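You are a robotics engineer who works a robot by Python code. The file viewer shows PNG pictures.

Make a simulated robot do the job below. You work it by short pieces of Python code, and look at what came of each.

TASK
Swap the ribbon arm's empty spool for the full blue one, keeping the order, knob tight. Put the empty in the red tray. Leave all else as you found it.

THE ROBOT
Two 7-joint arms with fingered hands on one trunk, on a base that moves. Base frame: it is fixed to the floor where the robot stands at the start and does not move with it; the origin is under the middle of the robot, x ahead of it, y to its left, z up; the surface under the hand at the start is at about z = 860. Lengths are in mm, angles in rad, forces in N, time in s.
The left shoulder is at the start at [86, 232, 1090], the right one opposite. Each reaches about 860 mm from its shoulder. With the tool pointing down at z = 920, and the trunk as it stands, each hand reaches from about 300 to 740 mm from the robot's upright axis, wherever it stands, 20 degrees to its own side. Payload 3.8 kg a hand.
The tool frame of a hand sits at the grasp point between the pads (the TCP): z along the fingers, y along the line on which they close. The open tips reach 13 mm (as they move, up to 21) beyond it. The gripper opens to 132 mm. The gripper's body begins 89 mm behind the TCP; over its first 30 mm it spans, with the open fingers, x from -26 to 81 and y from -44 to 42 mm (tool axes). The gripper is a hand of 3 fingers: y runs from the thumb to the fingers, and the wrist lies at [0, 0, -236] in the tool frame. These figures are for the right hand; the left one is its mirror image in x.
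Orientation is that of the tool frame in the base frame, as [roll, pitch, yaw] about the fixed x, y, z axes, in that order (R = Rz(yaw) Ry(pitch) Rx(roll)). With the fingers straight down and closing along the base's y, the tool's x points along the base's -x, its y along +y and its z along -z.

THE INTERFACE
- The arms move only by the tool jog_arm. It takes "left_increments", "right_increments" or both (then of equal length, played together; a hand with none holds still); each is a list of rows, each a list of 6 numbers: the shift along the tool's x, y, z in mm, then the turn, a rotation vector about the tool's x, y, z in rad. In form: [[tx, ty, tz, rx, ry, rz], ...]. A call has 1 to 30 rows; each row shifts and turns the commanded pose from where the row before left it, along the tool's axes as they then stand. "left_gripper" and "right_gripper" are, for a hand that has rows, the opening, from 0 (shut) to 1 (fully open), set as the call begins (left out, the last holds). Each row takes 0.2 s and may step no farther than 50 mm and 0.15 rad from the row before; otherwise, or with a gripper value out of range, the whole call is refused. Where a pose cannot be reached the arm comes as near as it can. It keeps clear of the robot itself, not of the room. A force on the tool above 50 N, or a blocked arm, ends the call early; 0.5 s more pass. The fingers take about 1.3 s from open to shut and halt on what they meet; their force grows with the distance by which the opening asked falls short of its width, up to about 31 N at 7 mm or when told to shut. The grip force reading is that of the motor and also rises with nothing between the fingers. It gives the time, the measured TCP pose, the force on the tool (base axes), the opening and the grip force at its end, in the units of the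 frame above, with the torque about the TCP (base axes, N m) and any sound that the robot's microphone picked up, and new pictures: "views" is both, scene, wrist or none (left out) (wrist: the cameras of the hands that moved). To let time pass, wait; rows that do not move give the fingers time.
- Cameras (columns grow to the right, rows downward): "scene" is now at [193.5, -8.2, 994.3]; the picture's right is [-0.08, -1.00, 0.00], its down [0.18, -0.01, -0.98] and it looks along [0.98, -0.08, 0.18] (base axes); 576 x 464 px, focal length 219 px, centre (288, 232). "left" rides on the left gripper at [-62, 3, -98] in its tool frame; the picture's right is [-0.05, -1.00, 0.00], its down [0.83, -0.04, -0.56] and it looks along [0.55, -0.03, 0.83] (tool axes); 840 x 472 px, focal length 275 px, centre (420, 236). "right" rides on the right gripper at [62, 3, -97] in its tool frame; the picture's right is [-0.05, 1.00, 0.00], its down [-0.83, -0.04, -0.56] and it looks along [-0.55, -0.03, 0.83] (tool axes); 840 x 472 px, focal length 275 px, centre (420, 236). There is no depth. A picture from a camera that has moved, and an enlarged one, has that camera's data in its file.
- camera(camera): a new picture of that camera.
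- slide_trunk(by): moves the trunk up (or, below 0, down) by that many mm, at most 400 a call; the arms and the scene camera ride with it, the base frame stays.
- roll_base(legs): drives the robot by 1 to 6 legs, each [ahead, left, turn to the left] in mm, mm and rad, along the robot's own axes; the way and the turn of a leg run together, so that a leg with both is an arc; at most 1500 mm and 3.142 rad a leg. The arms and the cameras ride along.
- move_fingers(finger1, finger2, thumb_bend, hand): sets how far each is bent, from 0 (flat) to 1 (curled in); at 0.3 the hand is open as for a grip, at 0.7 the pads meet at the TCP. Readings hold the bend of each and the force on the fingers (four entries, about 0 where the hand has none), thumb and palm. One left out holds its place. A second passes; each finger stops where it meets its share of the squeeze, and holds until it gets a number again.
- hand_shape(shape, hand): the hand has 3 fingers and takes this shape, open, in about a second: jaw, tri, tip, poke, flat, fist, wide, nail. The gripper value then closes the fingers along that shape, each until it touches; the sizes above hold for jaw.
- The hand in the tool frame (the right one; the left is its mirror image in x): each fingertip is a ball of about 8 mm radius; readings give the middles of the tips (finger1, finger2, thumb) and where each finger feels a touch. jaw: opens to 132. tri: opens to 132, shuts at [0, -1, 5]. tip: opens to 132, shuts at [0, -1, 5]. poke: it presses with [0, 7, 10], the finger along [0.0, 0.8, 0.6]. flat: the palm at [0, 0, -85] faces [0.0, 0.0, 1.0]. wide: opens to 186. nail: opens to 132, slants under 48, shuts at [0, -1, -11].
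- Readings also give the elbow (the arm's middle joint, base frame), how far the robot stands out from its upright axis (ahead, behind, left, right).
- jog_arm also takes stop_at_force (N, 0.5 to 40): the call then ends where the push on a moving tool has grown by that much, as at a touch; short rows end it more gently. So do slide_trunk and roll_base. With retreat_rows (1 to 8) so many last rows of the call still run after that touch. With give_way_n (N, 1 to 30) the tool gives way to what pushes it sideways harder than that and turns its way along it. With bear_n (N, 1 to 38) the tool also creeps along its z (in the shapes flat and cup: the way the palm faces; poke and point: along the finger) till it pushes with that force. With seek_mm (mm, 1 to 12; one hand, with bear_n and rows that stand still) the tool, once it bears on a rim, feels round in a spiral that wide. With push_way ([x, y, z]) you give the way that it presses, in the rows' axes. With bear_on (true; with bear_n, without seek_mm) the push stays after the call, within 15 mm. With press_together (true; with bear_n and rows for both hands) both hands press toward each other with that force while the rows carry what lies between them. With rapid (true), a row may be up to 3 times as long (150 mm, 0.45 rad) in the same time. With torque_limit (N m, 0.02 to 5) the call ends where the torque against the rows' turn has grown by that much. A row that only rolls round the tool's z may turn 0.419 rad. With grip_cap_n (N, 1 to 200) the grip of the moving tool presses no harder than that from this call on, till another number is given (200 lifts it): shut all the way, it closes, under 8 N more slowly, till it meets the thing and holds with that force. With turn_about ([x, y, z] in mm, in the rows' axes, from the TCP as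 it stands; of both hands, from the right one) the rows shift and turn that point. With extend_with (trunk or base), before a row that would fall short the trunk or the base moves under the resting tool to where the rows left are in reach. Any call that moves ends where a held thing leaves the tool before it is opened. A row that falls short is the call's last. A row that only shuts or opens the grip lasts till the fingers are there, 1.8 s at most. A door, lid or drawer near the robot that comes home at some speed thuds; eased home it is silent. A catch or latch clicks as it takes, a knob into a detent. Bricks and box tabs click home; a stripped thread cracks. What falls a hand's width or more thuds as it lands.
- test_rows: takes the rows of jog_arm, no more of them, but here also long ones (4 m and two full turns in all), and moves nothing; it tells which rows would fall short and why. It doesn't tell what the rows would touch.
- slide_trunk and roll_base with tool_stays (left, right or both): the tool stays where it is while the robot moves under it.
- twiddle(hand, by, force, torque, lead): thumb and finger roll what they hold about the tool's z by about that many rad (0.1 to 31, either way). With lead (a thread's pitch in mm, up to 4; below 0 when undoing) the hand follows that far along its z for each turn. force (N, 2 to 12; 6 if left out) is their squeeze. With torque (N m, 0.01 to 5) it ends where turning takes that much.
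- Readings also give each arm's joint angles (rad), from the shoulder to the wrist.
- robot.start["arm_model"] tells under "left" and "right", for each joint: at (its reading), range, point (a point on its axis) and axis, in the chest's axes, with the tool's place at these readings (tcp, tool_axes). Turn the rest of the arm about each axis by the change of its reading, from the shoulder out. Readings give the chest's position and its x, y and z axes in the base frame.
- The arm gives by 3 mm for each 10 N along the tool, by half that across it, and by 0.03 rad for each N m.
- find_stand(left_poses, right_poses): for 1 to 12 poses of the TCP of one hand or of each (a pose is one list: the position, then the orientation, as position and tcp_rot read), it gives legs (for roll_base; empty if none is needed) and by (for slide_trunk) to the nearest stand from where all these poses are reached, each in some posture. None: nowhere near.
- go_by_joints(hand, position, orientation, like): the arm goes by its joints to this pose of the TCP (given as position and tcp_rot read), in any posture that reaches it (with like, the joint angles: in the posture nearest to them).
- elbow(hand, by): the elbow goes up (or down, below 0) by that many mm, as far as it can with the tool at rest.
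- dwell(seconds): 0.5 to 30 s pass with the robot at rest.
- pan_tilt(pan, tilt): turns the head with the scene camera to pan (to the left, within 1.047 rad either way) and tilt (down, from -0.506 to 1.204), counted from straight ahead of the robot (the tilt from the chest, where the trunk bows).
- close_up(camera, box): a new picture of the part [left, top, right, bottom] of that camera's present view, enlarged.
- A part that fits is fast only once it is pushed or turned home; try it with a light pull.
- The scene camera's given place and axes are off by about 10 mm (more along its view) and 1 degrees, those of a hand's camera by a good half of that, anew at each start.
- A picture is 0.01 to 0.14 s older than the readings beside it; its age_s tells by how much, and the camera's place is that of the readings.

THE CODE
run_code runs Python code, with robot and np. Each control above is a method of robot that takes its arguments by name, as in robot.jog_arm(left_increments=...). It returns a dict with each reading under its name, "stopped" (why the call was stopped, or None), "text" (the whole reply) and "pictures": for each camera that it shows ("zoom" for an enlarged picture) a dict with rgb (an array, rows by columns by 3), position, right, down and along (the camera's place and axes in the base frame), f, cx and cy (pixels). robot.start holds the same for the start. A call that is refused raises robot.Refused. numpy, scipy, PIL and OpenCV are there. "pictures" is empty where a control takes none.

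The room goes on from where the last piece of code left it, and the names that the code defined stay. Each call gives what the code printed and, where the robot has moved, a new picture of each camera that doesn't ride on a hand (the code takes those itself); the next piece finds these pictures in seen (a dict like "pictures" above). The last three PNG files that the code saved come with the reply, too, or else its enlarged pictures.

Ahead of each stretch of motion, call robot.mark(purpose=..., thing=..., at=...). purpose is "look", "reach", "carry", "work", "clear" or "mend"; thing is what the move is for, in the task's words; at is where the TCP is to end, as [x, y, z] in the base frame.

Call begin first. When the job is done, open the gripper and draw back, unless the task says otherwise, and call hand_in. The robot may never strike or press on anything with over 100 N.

Request:
begin()

```text
The code runs in /workdir/runs/start0.
clock: 0.0
left_position: [408.0, 162.7, 1147.0]
left_tcp_rot: [3.141, 0.0, -3.141]
left_ft_force: [1.1, 0.0, 1.1]
left_moment: [-0.02, 0.02, 0.0]
left_opening: 132.0
left_grasp_force: 0.1
left_shape: jaw
left_bend: [0.3, 0.3, 0.3]
left_finger forces: [0.1, 0.0, 0.0, 0.0, 0.0, 0.0]
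left_fingertips: [[-11.9, 73.8, 5.3], [12.6, 74.5, 4.7], [1.0, -75.4, 4.1]]
left_joint angles: [2.428, 1.21, -1.093, 1.761, -0.969, 2.011, -0.281]
left_elbow: [313.8, 408.1, 1241.4]
right_position: [455.1, -223.5, 1173.8]
right_tcp_rot: [3.141, 0.001, -3.141]
right_ft_force: [0.8, 0.4, 0.2]
right_moment: [-0.02, -0.04, 0.0]
right_opening: 131.8
right_grasp_force: 0.1
right_shape: jaw
right_bend: [0.3, 0.3, 0.3]
right_finger forces: [0.0, 0.1, 0.0, 0.0, 0.0, 0.0]
right_fingertips: [[11.4, 74.1, 5.6], [-11.4, 73.8, 5.0], [-1.1, -75.0, 4.3]]
right_joint angles: [2.628, 1.288, -1.422, 1.534, 2.147, -2.011, -0.634]
right_elbow: [278.2, -420.4, 1267.4]
trunk travel left (down, up): [-375.0, 107.0]
robot x, y, heading: [-0.8, 1.6, 0.002]
stands out: [506.0, 280.0, 479.0, 489.0]
chest position: [40.5, -0.8, 1074.7]
chest axes: [[0.8929, 0.0, -0.4503], [0.0, 1.0, 0.0], [0.4503, 0.0, 0.8929]]
head pan, tilt: [-0.084, -0.176]
at 0 s; pictures: scene
```

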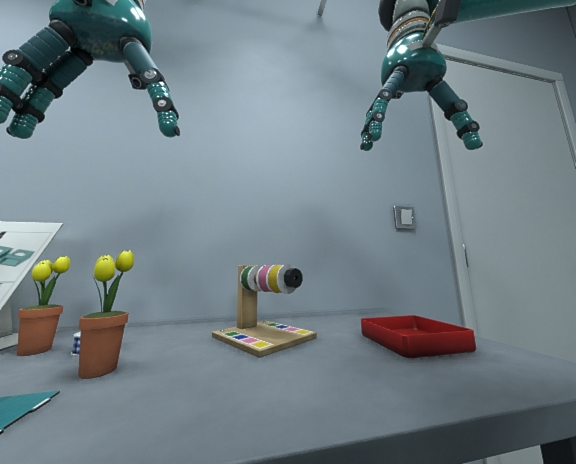

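```python
from PIL import Image
import json
print(robot.start.keys())
def save(p, name, scale=1):
    im = Image.fromarray(p['rgb'])
    if scale!=1: im = im.resize((int(im.width*scale), int(im.height*scale)), Image.LANCZOS)
    im.save(name)
def info(p):
    return {k:(np.round(v,4).tolist() if k!='rgb' else v.shape) for k,v in p.items()}
r = robot.close_up(camera='scene', box=[200,245,330,365])
z0=r['pictures']['zoom']; print(info(z0)); save(z0,'z0.png')
l0=robot.camera(camera='left')['pictures']['left']; save(l0,'l0.png',1.5); print(info(l0))
r0=robot.camera(camera='right')['pictures']['right']; save(r0,'r0.png',1.5); print(info(r0))
s0=robot.start['pictures']['scene']; print(info(s0))
```

```text
dict_keys(['stopped', 'text', 'clock', 'left_position', 'left_tcp_rot', 'left_ft_force', 'left_moment', 'left_opening', 'left_grasp_force', 'left_shape', 'left_bend', 'left_finger forces', 'left_fingertips', 'left_joint angles', 'left_elbow', 'right_position', 'right_tcp_rot', 'right_ft_force', 'right_moment', 'right_opening', 'right_grasp_force', 'right_shape', 'right_bend', 'right_finger forces', 'right_fingertips', 'right_joint angles', 'right_elbow', 'trunk travel left (down, up)', 'robot x, y, heading', 'stands out', 'chest position', 'chest axes', 'head pan, tilt', 'pictures', 'arm_model'])
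{'position': [193.5, -8.2, 994.3], 'right': [-0.0833, -0.9965, 0.0], 'down': [0.1753, -0.0147, -0.9844], 'along': [0.981, -0.082, 0.1759], 'f': 847.0, 'cx': 376.9, 'cy': -50.3, 'age_s': 0.104, 'rgb': (464, 576, 3)}
{'position': [470.7, 167.5, 1244.9], 'right': [0.0519, -0.9986, -0.0021], 'down': [-0.8301, -0.0442, 0.5559], 'along': [-0.5553, -0.0272, -0.8312], 'f': 274.6, 'cx': 420.0, 'cy': 236.0, 'age_s': 0.1, 'rgb': (472, 840, 3)}
{'position': [392.8, -220.7, 1271.2], 'right': [0.0511, 0.9987, 0.0006], 'down': [0.8308, -0.0428, 0.5549], 'along': [0.5542, -0.0278, -0.8319], 'f': 274.6, 'cx': 420.0, 'cy': 236.0, 'age_s': 0.1, 'rgb': (472, 840, 3)}
{'position': [193.5, -8.2, 994.3], 'right': [-0.0833, -0.9965, 0.0], 'down': [0.1753, -0.0147, -0.9844], 'along': [0.981, -0.082, 0.1759], 'f': 219.0, 'cx': 288.0, 'cy': 232.0, 'age_s': 0.104, 'rgb': (464, 576, 3)}
at 0 s; pictures: z0.png, l0.png, r0.png
```

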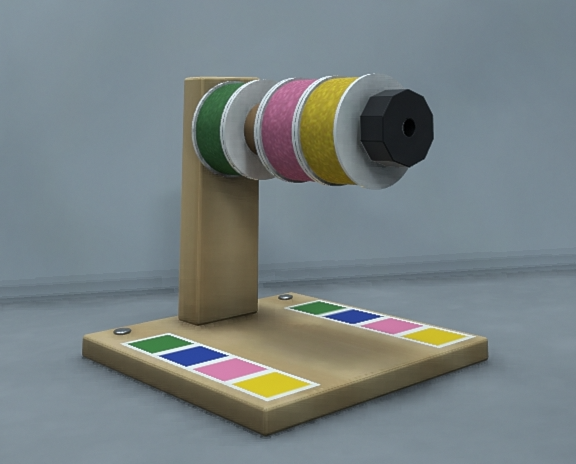

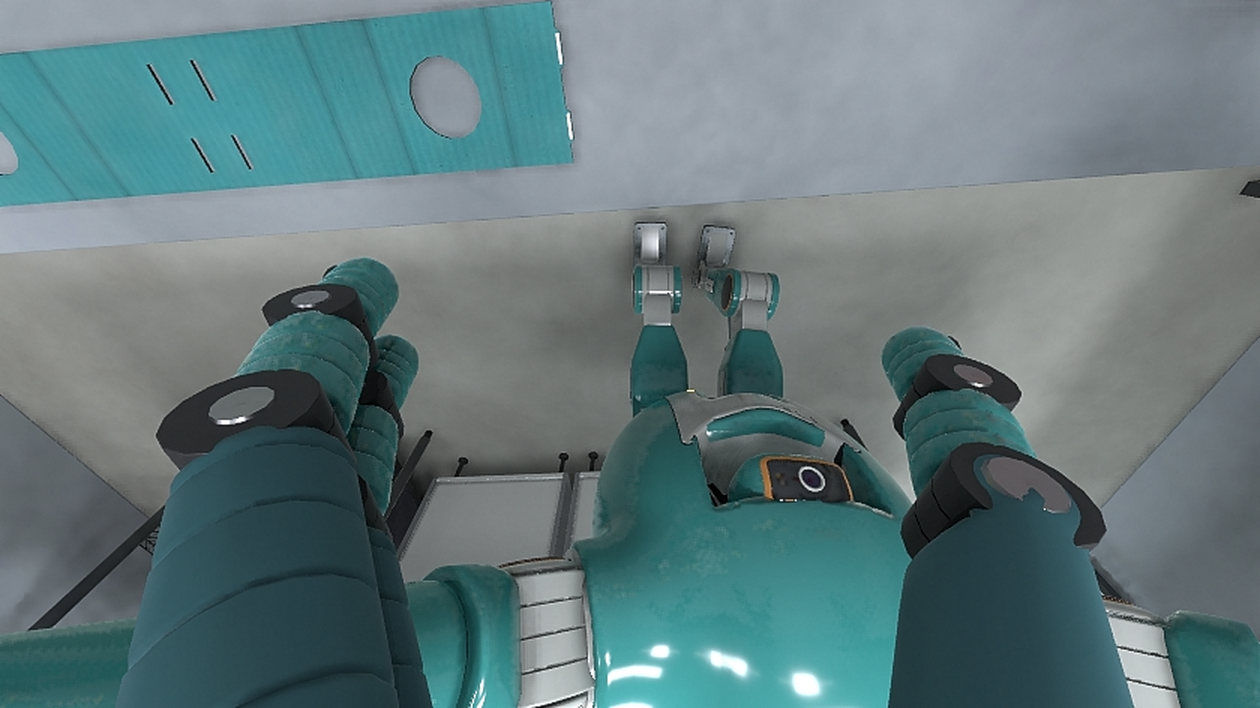

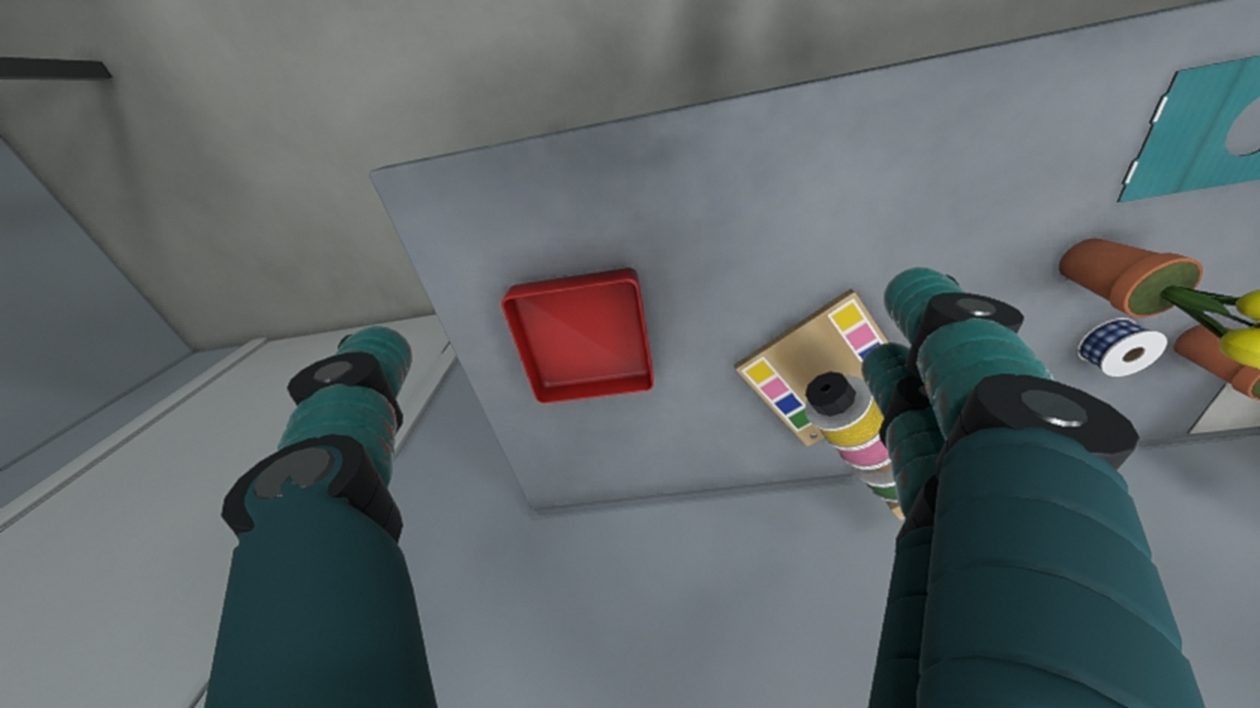

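```python
def zoom(cam, box, name=None):
    p = robot.close_up(camera=cam, box=box)['pictures']['zoom']
    if name: save(p,name, 1.5 if p['rgb'].shape[1]<700 else 1.3)
    return p
z1=zoom('right',[680,130,840,300],'z1.png')
z2=zoom('right',[470,180,630,360],'z2.png')
z3=zoom('scene',[0,210,180,400],'z3.png')
print(json.dumps(robot.start['arm_model'], default=lambda o: np.round(o,3).tolist()))
```

```text
{"left": {"at": [2.42688, 1.20951, -1.09205, 1.76174, -0.96866, 2.00992, -0.28117], "range": [[-1.15192, 2.96706], [-0.40143, 2.56563], [-2.56563, 2.56563], [0.03491, 2.51327], [-2.86234, 2.86234], [-2.00713, 2.00713], [-3.00197, 3.00197]], "point": [[20.0, 173.9, 0.0], [33.4, 232.3, 34.2], [72.3, 292.0, 99.6], [166.4, 408.5, 271.0], [181.9, 339.4, 341.1], [188.5, 163.4, 440.9], [213.3, 163.4, 391.8]], "axis": [[0.0, -0.9553, -0.2955], [-0.7553, -0.1937, 0.6261], [-0.4025, -0.6169, -0.6764], [0.9087, -0.1796, -0.377], [-0.0327, 0.8694, -0.493], [0.8577, 0.2777, 0.4327], [-0.4505, 0.0003, 0.8928]], "slides": [false, false, false, false, false, false, false], "tcp": [295.0, 163.3, 229.9], "tool_axes": [[-0.8928, -0.0001, -0.4505], [0.0, 1.0, -0.0003], [0.4505, -0.0003, -0.8928]]}, "right": {"at": [2.62899, 1.28735, -1.42297, 1.53397, 2.14658, -2.0101, -0.63321], "range": [[-1.15192, 2.96706], [-0.40143, 2.56563], [-2.56563, 2.56563], [0.03491, 2.51327], [-2.86234, 2.86234], [-2.00713, 2.00713], [-3.00197, 3.00197]], "point": [[20.0, -173.9, 0.0], [30.0, -231.6, 36.5], [56.1, -295.0, 104.7], [125.3, -420.6, 281.4], [160.2, -371.3, 360.8], [218.2, -223.6, 486.4], [242.9, -223.6, 437.3]], "axis": [[0.0, -0.9553, 0.2955], [0.8715, -0.1449, -0.4686], [0.2702, -0.6555, 0.7052], [-0.9223, 0.0342, 0.3851], [0.2863, 0.7298, 0.6208], [0.7201, -0.5913, 0.3631], [0.4504, 0.0002, -0.8929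]], "slides": [false, false, false, false, false, false, false], "tcp": [324.6, -223.6, 275.4], "tool_axes": [[-0.8929, -0.0006, -0.4504], [-0.0006, 1.0, -0.0001], [0.4504, 0.0002, -0.8929]]}}
at 0 s; pictures: z1.png, z2.png, z3.png
```

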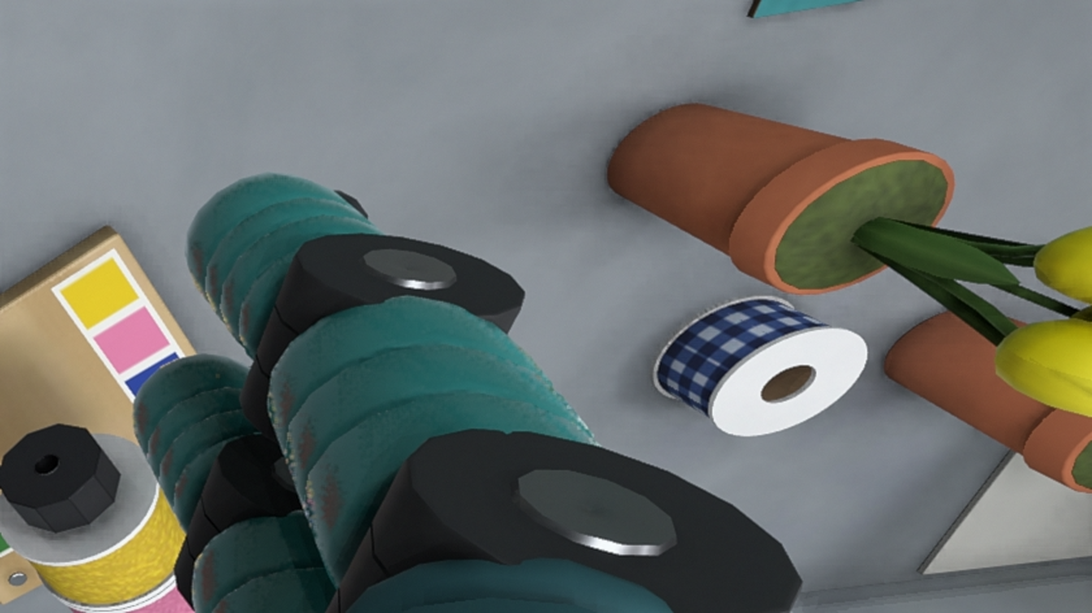

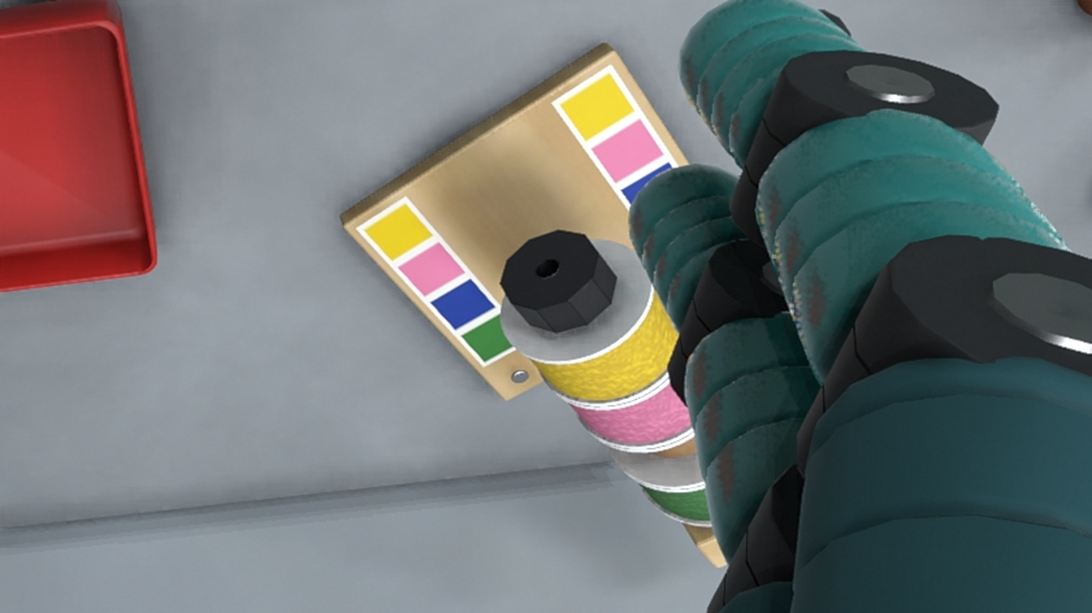

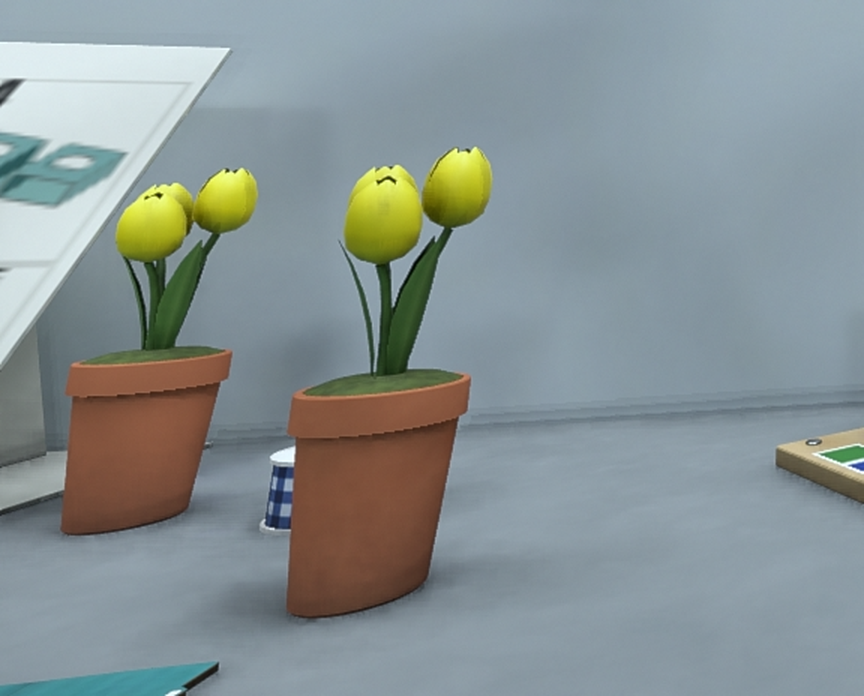

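```python
from scipy.spatial.transform import Rotation as Rot
import cv2
np.set_printoptions(precision=2, suppress=True, linewidth=150)
def ray(p,u,v):
    d=np.array(p['along'])+np.array(p['right'])*(u-p['cx'])/p['f']+np.array(p['down'])*(v-p['cy'])/p['f']
    return np.array(p['position'],float), d/np.linalg.norm(d)
def onz(p,u,v,z):
    o,d=ray(p,u,v); return o+d*(z-o[2])/d[2]
def tri(*obs):
    A=np.zeros((3,3)); b=np.zeros(3); rs=[]
    for p,u,v in obs:
        o,d=ray(p,u,v); M=np.eye(3)-np.outer(d,d); A+=M; b+=M@o; rs.append((o,M))
    x=np.linalg.solve(A,b)
    return x,[round(float(np.linalg.norm(M@(x-o))),1) for o,M in rs]
def proj(p,X):
    X=np.asarray(X,float)-np.array(p['position'])
    z=X@np.array(p['along'])
    return np.stack([p['cx']+p['f']*(X@np.array(p['right']))/z, p['cy']+p['f']*(X@np.array(p['down']))/z],-1)
print('knob hole', tri((z0,409,127),(z2,547/1.3,267/1.3)))
print('front corner top', tri((z0,267,413),(z2,606/1.3,44/1.3)))
print('right corner top', tri((z0,487,338),(z2,341/1.3,218/1.3)))
print('screw', tri((z0,286,296),(z2,519/1.3,376/1.3)))
print('spool top hole', onz(z1,787/1.3,384/1.3,890))
print('tray', [onz(r0,u/1.5,v/1.5,890) for u,v in [(503,290),(636,268),(654,388),(540,402)]])
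print('table', [onz(r0,u/1.5,v/1.5,860) for u,v in [(371,173),(533,512),(1220,2)]])
robot.mark(purpose='look', thing='the full blue spool and the table', at=[408,163,1147])
r=robot.pan_tilt(pan=0.6, tilt=0.1)
s1=r['pictures']['scene']; save(s1,'s1.png',2); print(info(s1))
```

```text
knob hole (array([629.36, -59.73, 982.18]), [1.5, 1.5])
front corner top (array([593.28,   7.44, 861.91]), [1.5, 1.5])
right corner top (array([ 686.23, -109.71,  865.63]), [1.0, 1.0])
screw (array([807.77,   5.25, 865.02]), [3.1, 3.1])
spool top hole [676.42 326.73 890.  ]
tray [array([ 562.73, -357.3 ,  890.  ]), array([ 546.24, -222.44,  890.  ]), array([ 696.26, -207.68,  890.  ]), array([ 710.65, -345.39,  890.  ])]
table [array([ 452.79, -464.1 ,  860.  ]), array([ 964.49, -406.25,  860.  ]), array([366.78, 232.73, 860.  ])]
{'position': [183.1, 60.6, 965.7], 'right': [0.5655, -0.8248, 0.0], 'down': [-0.0819, -0.0562, -0.9951], 'along': [0.8207, 0.5627, -0.0993], 'f': 219.0, 'cx': 288.0, 'cy': 232.0, 'age_s': 0.094, 'rgb': (464, 576, 3)}
at 1 s; pictures: scene, s1.png
```

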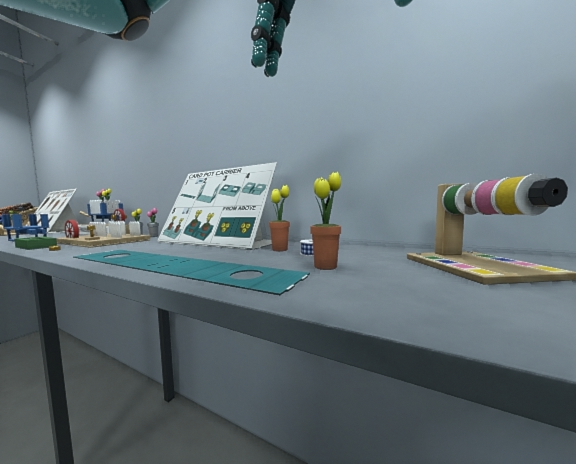

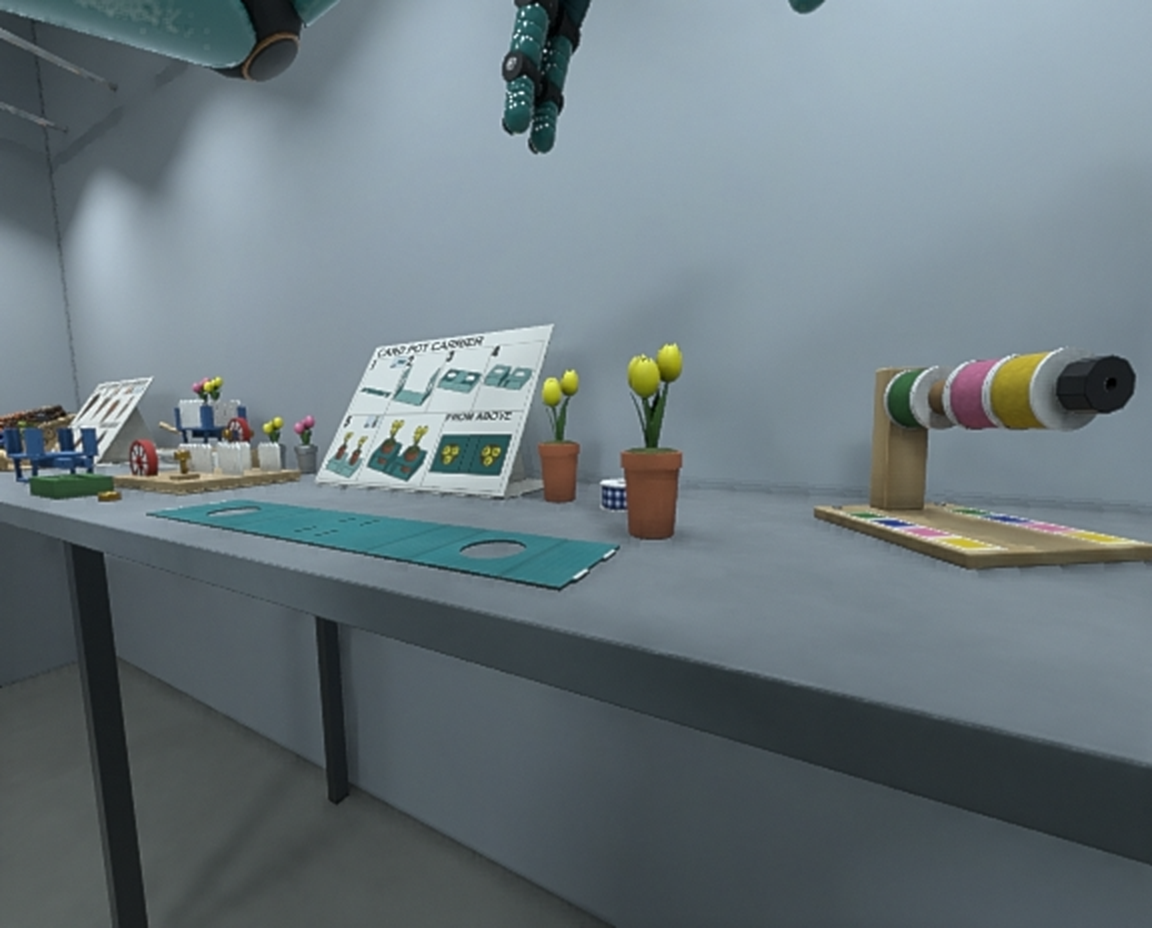

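```python
z4=zoom('scene',[400,150,576,300],'z4.png')
z5=zoom('scene',[255,165,365,280],'z5.png')
z6=zoom('scene',[0,160,180,280],'z6.png')
for z in (z4,z5): print(info(z))
```

```text
{'position': [183.1, 60.6, 965.7], 'right': [0.5655, -0.8248, 0.0], 'down': [-0.0819, -0.0562, -0.9951], 'along': [0.8207, 0.5627, -0.0993], 'f': 677.6, 'cx': -314.9, 'cy': 253.7, 'age_s': 0.094, 'rgb': (464, 576, 3)}
{'position': [183.1, 60.6, 965.7], 'right': [0.5655, -0.8248, 0.0], 'down': [-0.0819, -0.0562, -0.9951], 'along': [0.8207, 0.5627, -0.0993], 'f': 883.8, 'cx': 199.2, 'cy': 270.3, 'age_s': 0.094, 'rgb': (464, 576, 3)}
at 1 s; pictures: z4.png, z5.png, z6.png
```

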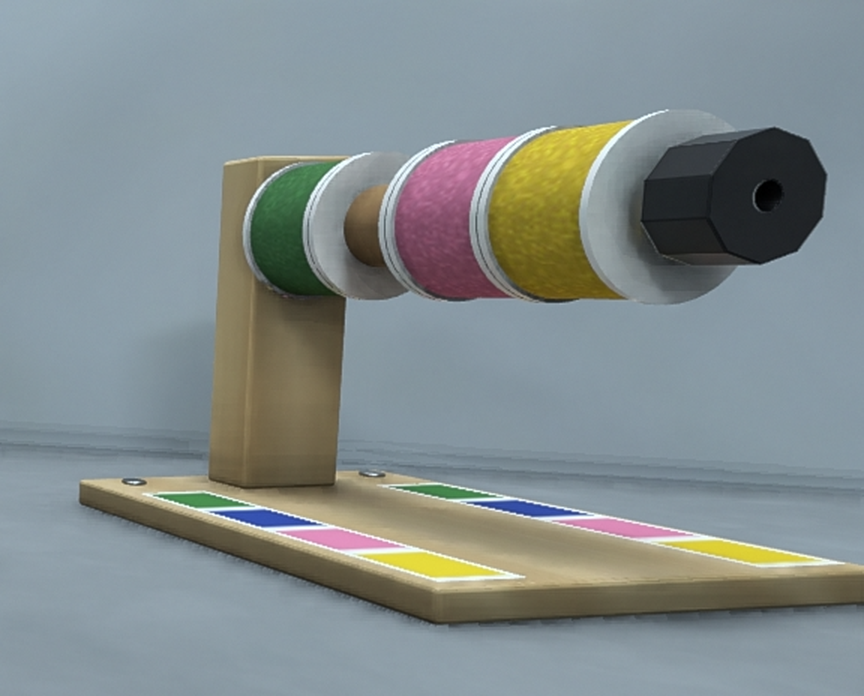

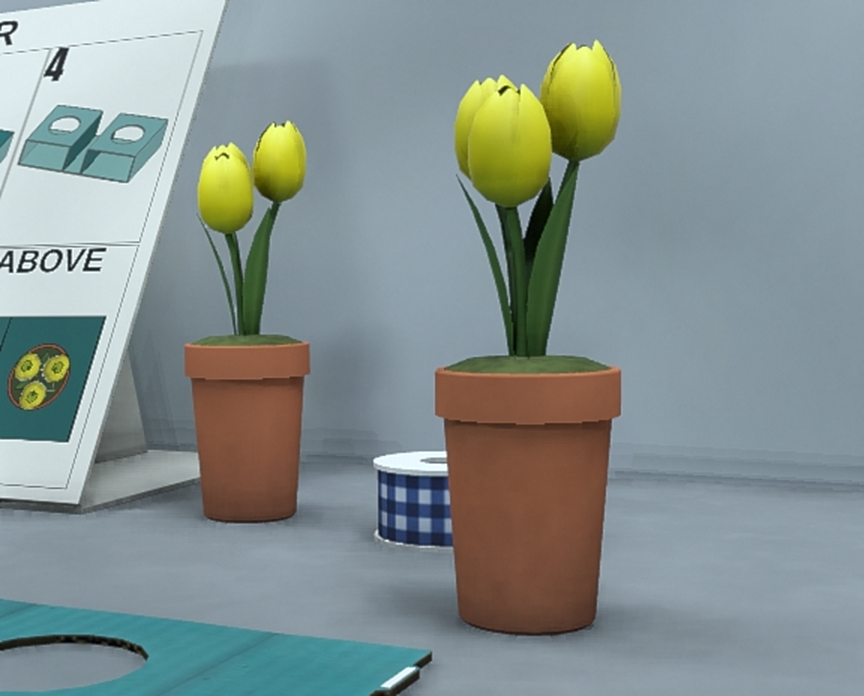

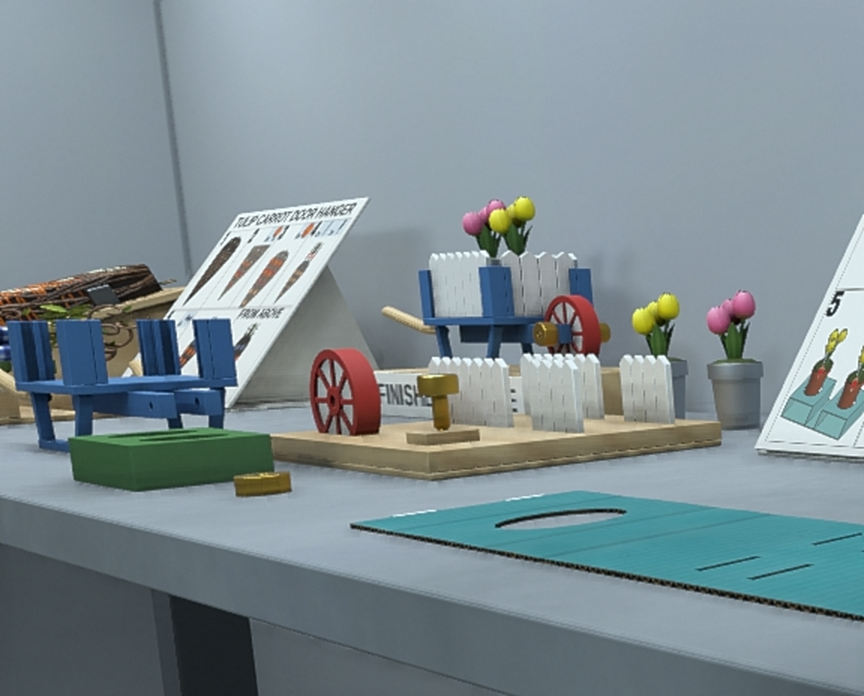

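```python
z7=zoom('scene',[0,190,60,250],'z7.png')
z8=zoom('scene',[476,160,572,237],'z8.png')
z9=zoom('right',[515,230,625,350],'z9.png')
for z in (z8,z9): print(info(z))
```

```text
{'position': [183.1, 60.6, 965.7], 'right': [0.5655, -0.8248, 0.0], 'down': [-0.0819, -0.0562, -0.9951], 'along': [0.8207, 0.5627, -0.0993], 'f': 1314.3, 'cx': -1128.0, 'cy': 433.0, 'age_s': 0.094, 'rgb': (464, 576, 3)}
{'position': [392.8, -220.7, 1271.2], 'right': [0.0511, 0.9987, 0.0006], 'down': [0.8308, -0.0428, 0.5549], 'along': [0.5542, -0.0278, -0.8319], 'f': 1079.9, 'cx': -170.0, 'cy': 23.6, 'age_s': 0.091, 'rgb': (472, 840, 3)}
at 1 s; pictures: z7.png, z8.png, z9.png
```

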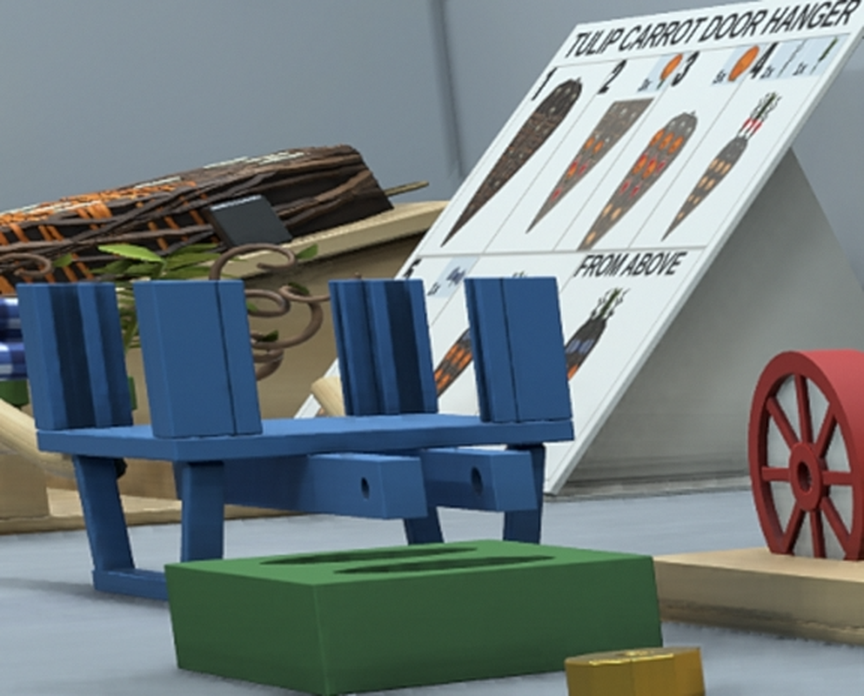

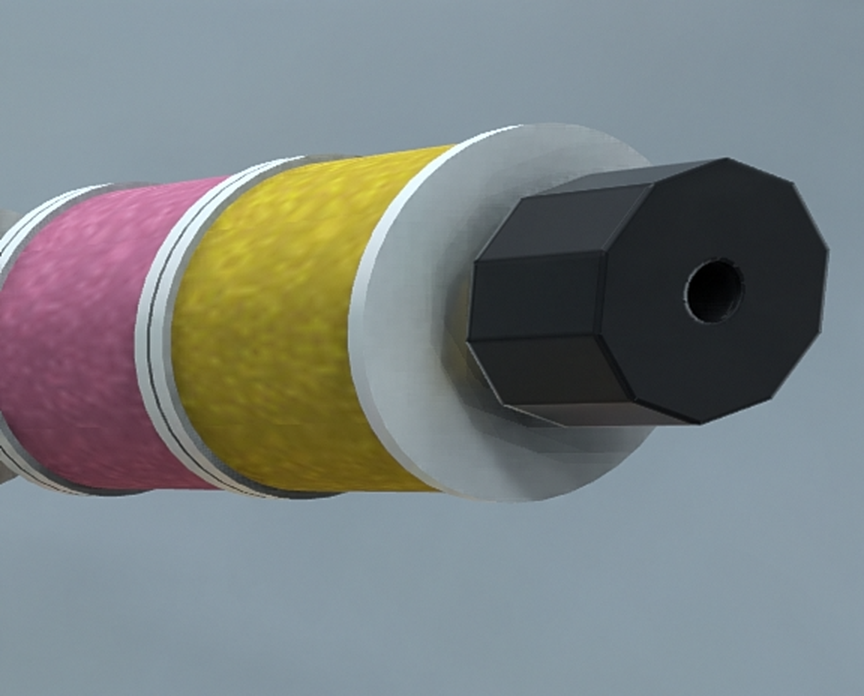

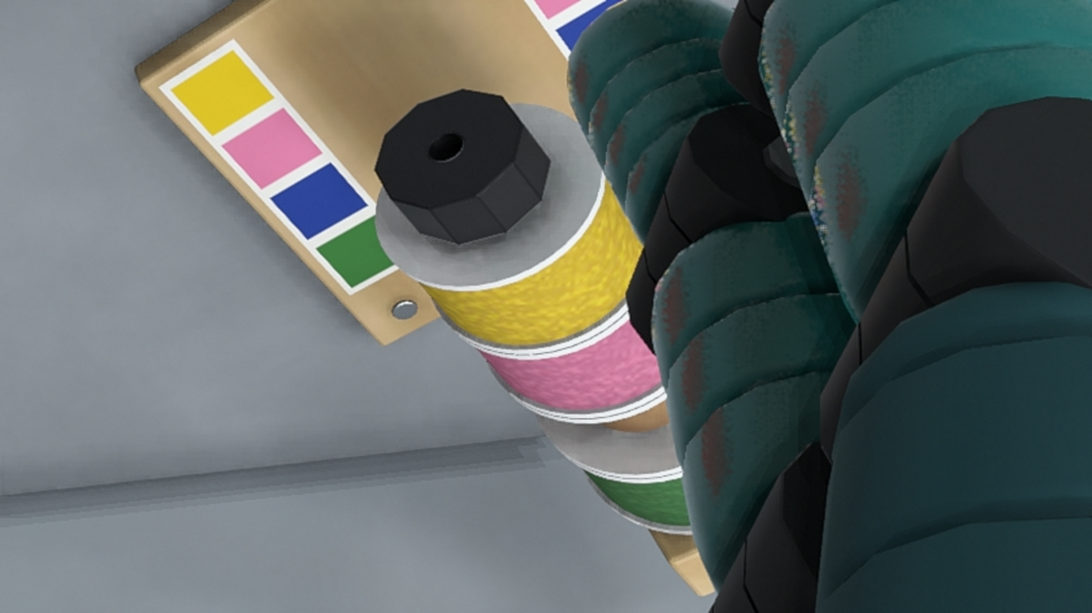

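```python
from scipy.optimize import least_squares
def T(p,u,v,s): return (p,u/s,v/s)
P={}
P['hole']=[T(z0,409,127,1),T(z2,547,267,1.3),T(z4,768,195,1.5),T(z8,714,291,1.5),T(z9,446,147,1.3)]
P['scrR']=[T(z0,286,296,1),T(z2,519,376,1.3),T(z4,371,474,1.5),T(z9,404,309,1.3)]
P['scrL']=[T(z0,122,330,1),T(z4,133,482,1.5)]
P['cF']=[T(z0,267,413,1),T(z2,606,48,1.3),T(z4,435,591,1.5)]
P['cR']=[T(z0,486,338,1),T(z2,344,220,1.3)]
P['yL1']=[T(z0,268,396,1),T(z2,610,71,1.3),T(z4,433,579,1.5)]
P['yL2']=[T(z0,311,385,1),T(z2,558,104,1.3),T(z4,512,574,1.5)]
P['yR1']=[T(z0,469,338,1),T(z2,363,230,1.3),T(z4,824,561,1.5)]
P['yR2']=[T(z0,440,345,1),T(z2,405,203,1.3),T(z4,762,564,1.5)]
P['postTL']=[T(z0,203,79,1),T(z4,259,157,1.5)]
for k,v in P.items(): print(k,*tri(*v))
print('pot near bottom', onz(z5,527/1.5,622/1.5,853), onz(z3,358/1.5,592/1.5,853))
print('pot near soil', tri(T(z5,527,358,1.5),T(z3,385,374,1.5),T(z1,862,237,1.3)))
print('tulip A', tri(T(z5,509,150,1.5),T(z3,384,220,1.5)), 'tulip B', tri(T(z5,581,100,1.5),T(z3,457,187,1.5)))
print('pot far soil', tri(T(z5,247,338,1.5),T(z3,157,350,1.5)))
print('spool hole', tri(T(z5,441,461,1.5),T(z1,787,384,1.3)))
print('card corner', tri(T(z5,431,652,1.5),T(z3,218,662,1.5),T(z1,752,16,1.3)))

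AM=robot.start['arm_model']
def fk(side,q,chest_p,chest_R,pts=False):
    m=AM[side]; R=np.eye(3); t=np.zeros(3); out=[]
    for i in range(7):
        ax=np.array(m['axis'][i]); p=np.array(m['point'][i])
        out.append(chest_p+chest_R@(R@p+t))
        Ri=Rot.from_rotvec(ax/np.linalg.norm(ax)*(q[i]-m['at'][i])).as_matrix()
        t=R@(p-Ri@p)+t; R=R@Ri
    pos=chest_p+chest_R@(R@np.array(m['tcp'])+t); RR=chest_R@R@np.array(m['tool_axes']).T
    return (pos,RR,np.array(out)) if pts else (pos,RR)
st=robot.start
cp0=np.array(st['chest position']); cR0=np.array(st['chest axes']).T
for s in ('left','right'):
    p,R,pp=fk(s,st[s+'_joint angles'],cp0,cR0,True); print(s,p,Rot.from_matrix(R).as_euler('xyz')); print(pp)
```

```text
hole [624.59 -62.55 987.51] [6.4, 1.4, 3.0, 2.9, 1.9]
scrR [801.73   2.85 870.88] [6.3, 2.4, 4.4, 2.7]
scrL [680.62  87.87 877.28] [2.7, 2.7]
cF [591.85   5.   866.75] [5.1, 2.1, 4.2]
cR [ 687.08 -108.71  865.79] [1.6, 1.6]
yL1 [601.43   5.6  870.01] [4.5, 4.1, 3.9]
yL2 [617.85 -14.56 870.02] [5.7, 3.8, 5.1]
yR1 [ 688.05 -101.15  870.94] [5.9, 3.8, 4.8]
yR2 [670.8  -82.26 871.86] [5.5, 4.4, 4.7]
postTL [ 683.45   51.29 1010.13] [4.1, 4.1]
pot near bottom [572.47 237.73 853.  ] [558.05 234.05 853.  ]
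pot near soil (array([574.55, 243.66, 936.  ]), [4.0, 4.9, 2.2])
tulip A (array([525.59, 223.13, 997.8 ]), [2.3, 2.3]) tulip B (array([ 541.68,  208.54, 1011.63]), [2.9, 2.9])
pot far soil (array([642.13, 400.74, 935.43]), [2.8, 2.8])
spool hole (array([677.82, 327.72, 887.39]), [1.6, 1.6])
card corner (array([515.58, 245.46, 854.27]), [3.3, 4.4, 3.8])
left [ 407.55  162.93 1147.43] [ 3.14  0.   -3.14]
[[  58.36  173.1  1065.69]
 [  85.71  231.5  1090.22]
 [ 149.84  291.22 1131.15]
 [ 310.92  407.77 1241.95]
 [ 356.37  338.74 1297.59]
 [ 407.36  162.81 1383.79]
 [ 407.42  162.86 1328.78]]
right [ 454.18 -224.69 1174.34] [ 3.14 -0.   -3.14]
[[  58.36 -174.7  1065.69]
 [  83.73 -232.4  1093.77]
 [ 137.74 -295.86 1142.85]
 [ 279.09 -421.6  1269.33]
 [ 346.03 -372.36 1324.54]
 [ 454.43 -224.75 1410.66]
 [ 454.32 -224.74 1355.69]]
at 1 s; pictures: none, as the robot has not moved
```

```python
def camR(p): 
    R=np.array([p['right'],p['down'],p['along']]).T
    u,_,vt=np.linalg.svd(R); return u@vt
def corr(p,e):
    R=camR(p); q=dict(p)
    q['position']=np.array(p['position'])+R@e[:3]
    R2=R@Rot.from_rotvec(e[3:]).as_matrix()
    q['right'],q['down'],q['along']=R2.T
    return q
for p in (s0,s1,z0,z3,z4,z5,z8): p['cam']='scene'
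for p in (r0,z1,z2,z9): p['cam']='right'
l0['cam']='left'
P['soil']=[T(z5,527,358,1.5),T(z3,385,374,1.5),T(z1,862,237,1.3)]
P['spool']=[T(z5,441,461,1.5),T(z1,787,384,1.3)]
P['card']=[T(z5,431,652,1.5),T(z3,218,662,1.5),T(z1,752,16,1.3)]
names=list(P)
def res(x):
    E={'scene':x[:6],'right':x[6:12]}; out=[x[:2]/6,x[2:3]/10,x[3:6]/0.012,x[6:9]/4,x[9:12]/0.007]
    X={}
    for i,k in enumerate(names):
        X[k]=x[12+3*i:15+3*i]
        for p,u,v in P[k]:
            out.append((proj(corr(p,E[p['cam']]),X[k])-[u,v])/p['f']/0.0015)
    zs=np.array([X[k][2] for k in ('yL1','yL2','yR1','yR2')]); out.append((zs-zs.mean())/0.3)
    out.append([(X['scrL'][2]-X['scrR'][2])/0.3])
    return np.concatenate(out)
x0=np.concatenate([np.zeros(12)]+[tri(*P[k])[0] for k in names])
sol=least_squares(res,x0); x=sol.x
print(x[:3],np.degrees(x[3:6]),x[6:9],np.degrees(x[9:12]),sol.cost)
X={k:x[12+3*i:15+3*i] for i,k in enumerate(names)}
for k in X: print(k,X[k])
for a,b in (('yL1','yR1'),('cF','cR'),('scrL','scrR')):
    d=X[a]-X[b]; print(np.linalg.norm(d), np.degrees(np.arctan2(d[1],d[0]))-90)
d=(X['scrL']+X['scrR']-X['yL1']-X['yR1'])/2; print(np.degrees(np.arctan2(d[1],d[0])),np.linalg.norm(d))
Esc,Eri=x[:6],x[6:12]
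def ik(side,pos,R,q0,cp=cp0,cR=cR0,w=0.02):
    rg=np.array(AM[side]['range'])
    def f(q):
        p,RR=fk(side,q,cp,cR)
        return np.concatenate([(p-pos),Rot.from_matrix(RR@R.T).as_rotvec()*300,w*(q-q0)*50])
    s=least_squares(f,np.clip(q0,rg[:,0]+1e-3,rg[:,1]-1e-3),bounds=(rg[:,0],rg[:,1]))
    return s.x,np.linalg.norm(s.fun[:6])
def frame(z,x):
    z=np.array(z,float); z/=np.linalg.norm(z); x=np.array(x,float); x-=z*(x@z); x/=np.linalg.norm(x)
    return np.array([x,np.cross(z,x),z]).T
def pose(p,R): return [float(v) for v in p]+Rot.from_matrix(R).as_euler('xyz').tolist()
```

```text
[ 2.54 -1.71  8.  ] [ 0.23 -0.16  0.82] [-0.18 -0.48  0.1 ] [-0.16 -0.04 -0.04] 28.532341642006678
hole [627.79 -60.55 986.14]
scrR [804.4    4.66 871.68]
scrL [729.11  96.04 871.67]
cF [594.75   7.21 868.72]
cR [ 685.82 -108.03  871.29]
yL1 [603.73   7.3  871.76]
yL2 [620.   -12.86 871.67]
yR1 [691.57 -98.53 871.47]
yR2 [674.59 -80.13 871.82]
postTL [ 737.45   54.82 1015.42]
soil [573.66 240.44 940.49]
spool [677.17 326.41 889.66]
card [515.01 241.91 860.83]
137.53665639381313 39.69573141804776
146.90659448705267 38.31944855350005
118.40950635925866 39.48688343948186
38.85918231636617 152.95467810770705
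at 1 s; pictures: none, as the robot has not moved
```

```python
from PIL import ImageDraw
def circ(c,ax,r,n=72):
    F=frame(ax,[0.3,0.1,1] if abs(ax[2])<0.9 else [1,0,0]); t=np.linspace(0,2*np.pi,n+1)
    return np.array(c)+r*(np.outer(np.cos(t),F[:,0])+np.outer(np.sin(t),F[:,1]))
E={'scene':Esc,'right':Eri,'left':np.zeros(6)}
def C(p): return corr(p,E[p['cam']])
def overlay(p,curves,name,s=1.5):
    im=Image.fromarray(p['rgb']).resize((int(p['rgb'].shape[1]*s),int(p['rgb'].shape[0]*s)),Image.LANCZOS); d=ImageDraw.Draw(im)
    for c in curves:
        uv=proj(C(p),c)*s; d.line([tuple(a) for a in uv],fill=(255,0,0),width=1)
    im.save(name)
yaw=np.radians(39.1); A=np.array([np.cos(yaw),np.sin(yaw),0]); K=X['hole'].copy()
def cyl_depth(p,u,v,r,K=K,A=A):
    o,d=ray(C(p),u,v); M=np.eye(3)-np.outer(A,A); a=M@d; b=M@(o-K)
    rt=np.roots([a@a,2*a@b,b@b-r*r]).real.min(); return (o+rt*d-K)@A
for nm,pt,r in [('knob front',T(z8,603,292,1.5),18.6),('knob back',T(z8,471,300,1.5),18.6),('yel front',T(z8,364,310,1.5),30),('yel fl back',T(z8,349,310,1.5),30),('yel/pink',T(z8,148,335,1.5),30),('pink/empty',T(z4,383,228,1.5),30),('empty/green',T(z4,309,228,1.5),30),('green/post',T(z4,243,228,1.5),30)]:
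    print(nm,cyl_depth(*pt,r))
for nm,pt,r in [('yel front',T(z9,520,272,1.3),30),('yel/pink',T(z9,570,347,1.3),30),('pink/empty',T(z9,620,416,1.3),30),('empty/green',T(z9,650,477,1.3),30),('green/post',T(z9,680,532,1.3),30)]:
    print(nm,cyl_depth(*pt,r))
cur=[circ(K,A,19.5),circ(K,A,4.5),circ(K+22*A,A,19.5)]+[circ(K+(24+34*i)*A,A,30) for i in range(5)]
overlay(z4,cur,'o1.png'); overlay(z9,cur,'o2.png',1.3); overlay(z0,cur,'o3.png',1.8)
```

```text
knob front -0.6403113517707508
knob back 15.636950140541105
yel front 20.82094225624101
yel fl back 22.920440517442916
yel/pink 53.93869870829872
pink/empty 87.83728460864768
empty/green 119.81989556090267
green/post 153.44284898516344
yel front 19.06186616537
yel/pink 52.75675327993867
pink/empty 87.16629109795963
empty/green 119.14122667922543
green/post 151.82986367178603
at 1 s; pictures: o1.png, o2.png, o3.png
```

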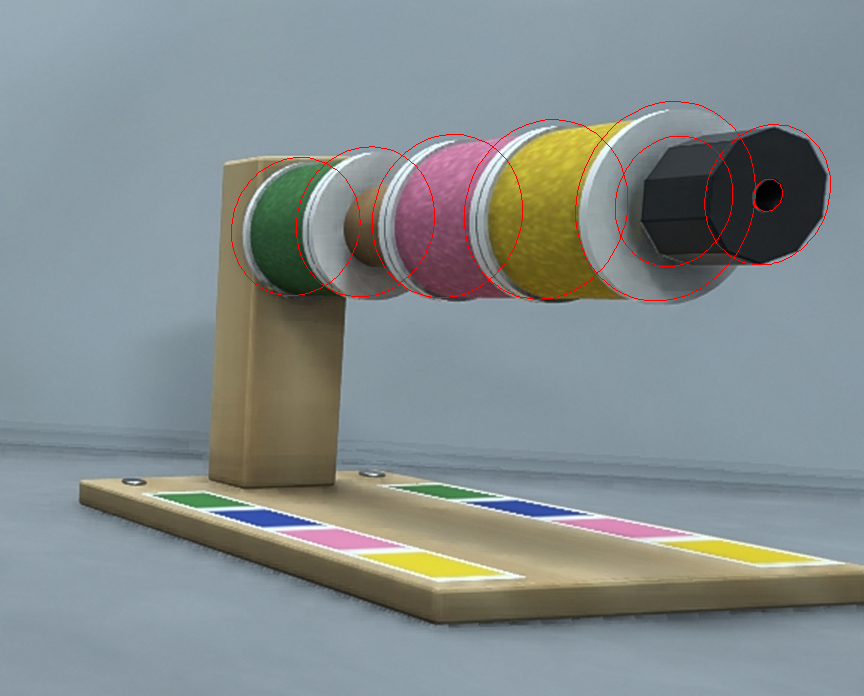

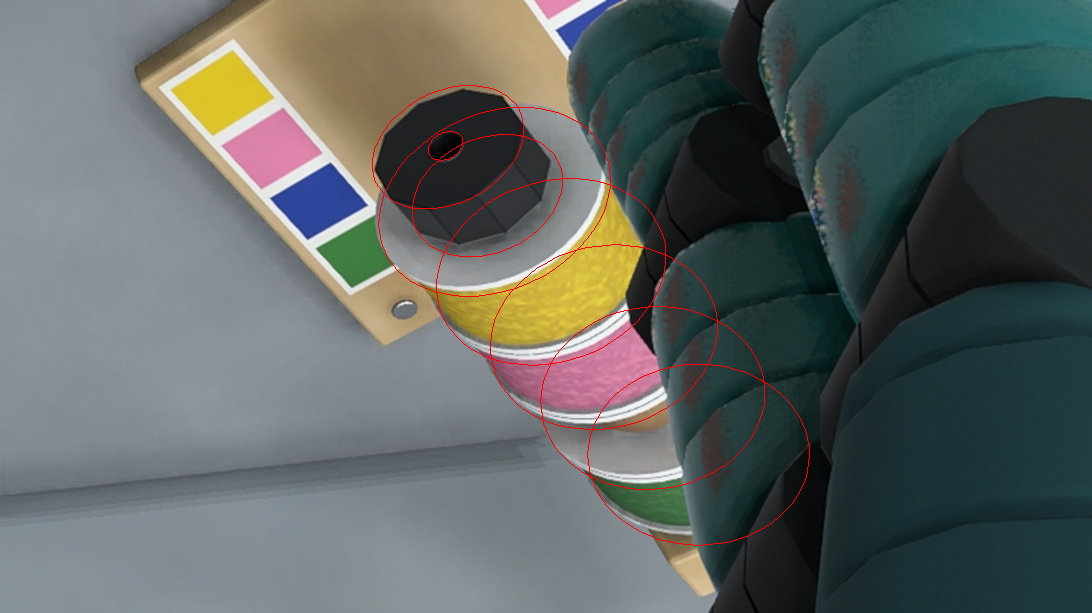

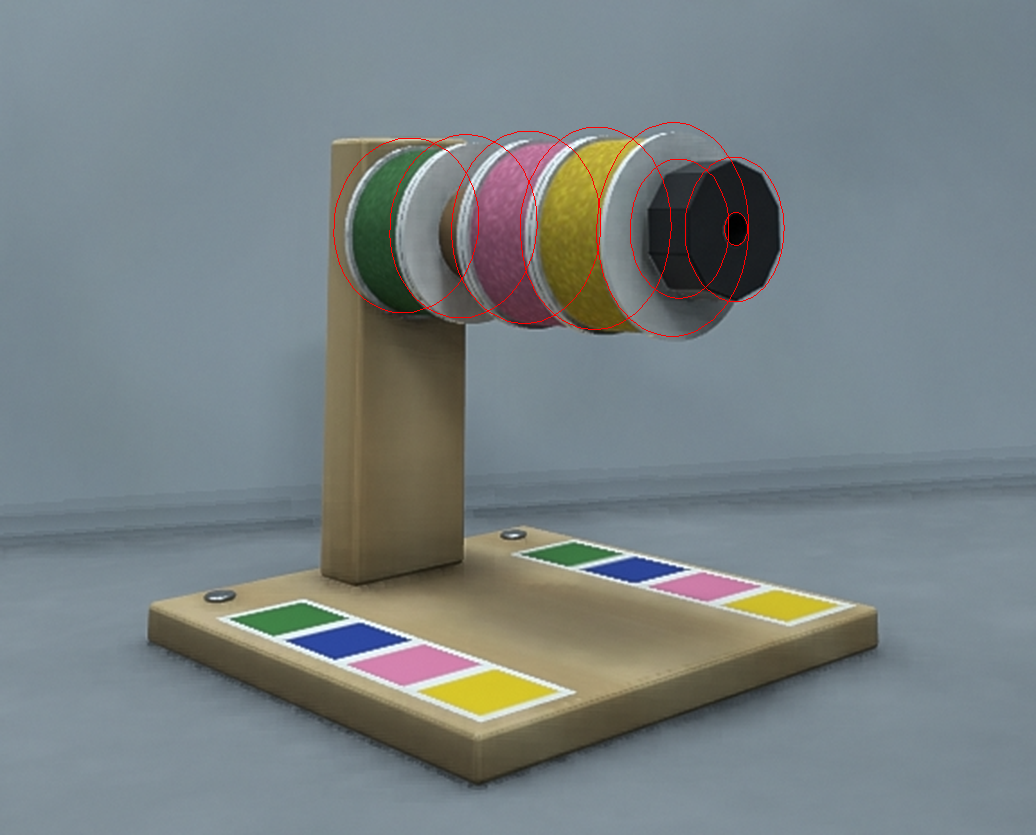

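```python
Z=np.array([0,0,1.]); L=np.cross(Z,A)
def Rrod(phi):  # phi=0: tool x down
    return frame(A,-Z)@Rot.from_rotvec([0,0,phi]).as_matrix()
def Rdown(yawx):  # tool x heading
    return frame(-Z,[np.cos(yawx),np.sin(yawx),0])
def chest(bx,by,h=0,dz=0):
    Rz=Rot.from_euler('z',h).as_matrix(); return np.array([bx,by,dz])+Rz@cp0, Rz@cR0
qr=np.array(st['right_joint angles']); ql=np.array(st['left_joint angles'])
def best(side,p,R,ch,n=6):
    rg=np.array(AM[side]['range']); rs=np.random.RandomState(0); out=[]
    for i in range(n):
        q0=(qr if side=='right' else ql) if i==0 else rg[:,0]+rs.rand(7)*(rg[:,1]-rg[:,0])
        q,e=ik(side,p,R,q0,*ch,w=0.001)
        if e<2: out.append((q,fk(side,q,*ch,True)[2][3]))
    return out
print(robot.find_stand(right_poses=[pose(K-60*A,Rrod(0)),pose(K+80*A,Rrod(0)),pose([630,-283,900],Rdown(np.pi))])['text'])
print(robot.find_stand(right_poses=[pose(K-60*A,Rrod(0)),pose(K+80*A,Rrod(0)),pose([630,-283,900],Rdown(np.pi)),pose([677,326,890],Rdown(np.pi+0.7))])['text'])
print(robot.find_stand(left_poses=[pose(K-60*A,Rrod(0)),pose(K+50*A,Rrod(0)),pose([677,326,890],Rdown(np.pi+0.7))],right_poses=[pose(K-60*A,Rrod(0)),pose(K+80*A,Rrod(0)),pose([630,-283,900],Rdown(np.pi))])['text'])
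for nm,side,p,R in [('R knob','right',K,Rrod(0)),('L rod','left',K-50*A,Rrod(0)),('L rod deep','left',K+50*A,Rrod(0)),('L blue','left',[677,326,890],Rdown(np.pi))]:
    print(nm)
    for q,e in best(side,np.array(p),R,chest(0,0)): print('  ',q,e)
```

```text
solution.py:74: UserWarning: Gimbal lock detected. Setting third angle to zero since it is not possible to uniquely determine all angles.
legs: [[75.0, 0.0, 0.0]]
by: 0.0
legs: [[150.0, 225.0, 0.0], [0.0, 0.0, 0.262]]
by: 0.0
legs: [[150.0, 0.0, 0.0], [0.0, 0.0, -0.262]]
by: 0.0
R knob
   [ 1.    0.84 -0.44  2.04  0.4  -0.5  -0.98] [ 267.52 -426.48  880.63]
   [ 1.14  1.03 -0.69  2.04  0.04 -0.45 -0.44] [ 283.8  -457.92  941.52]
   [ 1.89  1.26 -1.69  2.06 -0.67 -0.67  0.71] [ 324.16 -454.39 1108.82]
   [ 2.5  -0.4   2.53  2.04 -0.01 -1.75  2.65] [ 296.48    9.98 1125.32]
   [ 2.5  -0.4   2.53  2.04 -0.01 -1.75  2.65] [ 296.48    9.98 1125.32]
   [ 0.91  0.58 -0.21  2.03  0.63 -0.64 -1.44] [ 250.8  -371.57  825.69]
L rod
   [ 2.38 -0.16 -2.03  0.94 -2.19  1.96  0.57] [ 324.2    14.33 1118.67]
   [ 1.69 -0.25 -0.87  0.93 -0.84 -2.01  2.94] [314.58  41.81 952.6 ]
   [ 1.69 -0.25 -0.87  0.93 -0.84 -2.01  2.94] [314.58  41.81 952.6 ]
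L rod deep
   [ 2.3   0.01 -2.05  0.94 -2.32  1.83  0.53] [ 360.9    62.33 1115.39]
   [ 1.72 -0.05 -0.91  0.94 -0.67 -1.88  3.  ] [353.26  90.43 963.93]
   [ 1.68 -0.08 -0.81  0.94 -0.79 -1.84  2.96] [345.75  85.56 953.35]
   [ 1.95  0.06 -1.37  0.95 -0.05 -1.98 -3.  ] [ 376.39   98.26 1027.37]
L blue
   [ 2.    0.96 -1.42  0.75 -1.42  1.59 -1.34] [ 380.79  365.95 1116.37]
   [ 1.85  0.91 -0.97  0.75 -1.77  1.74 -1.34] [ 383.64  364.2  1082.6 ]
   [ 1.83  0.9  -0.91  0.75  1.31 -1.76  1.79] [ 384.23  362.85 1077.68]
   [ 2.2   0.93 -2.    0.75 -0.96  1.41 -1.41] [ 380.44  349.58 1156.81]
at 1 s; pictures: scene
```

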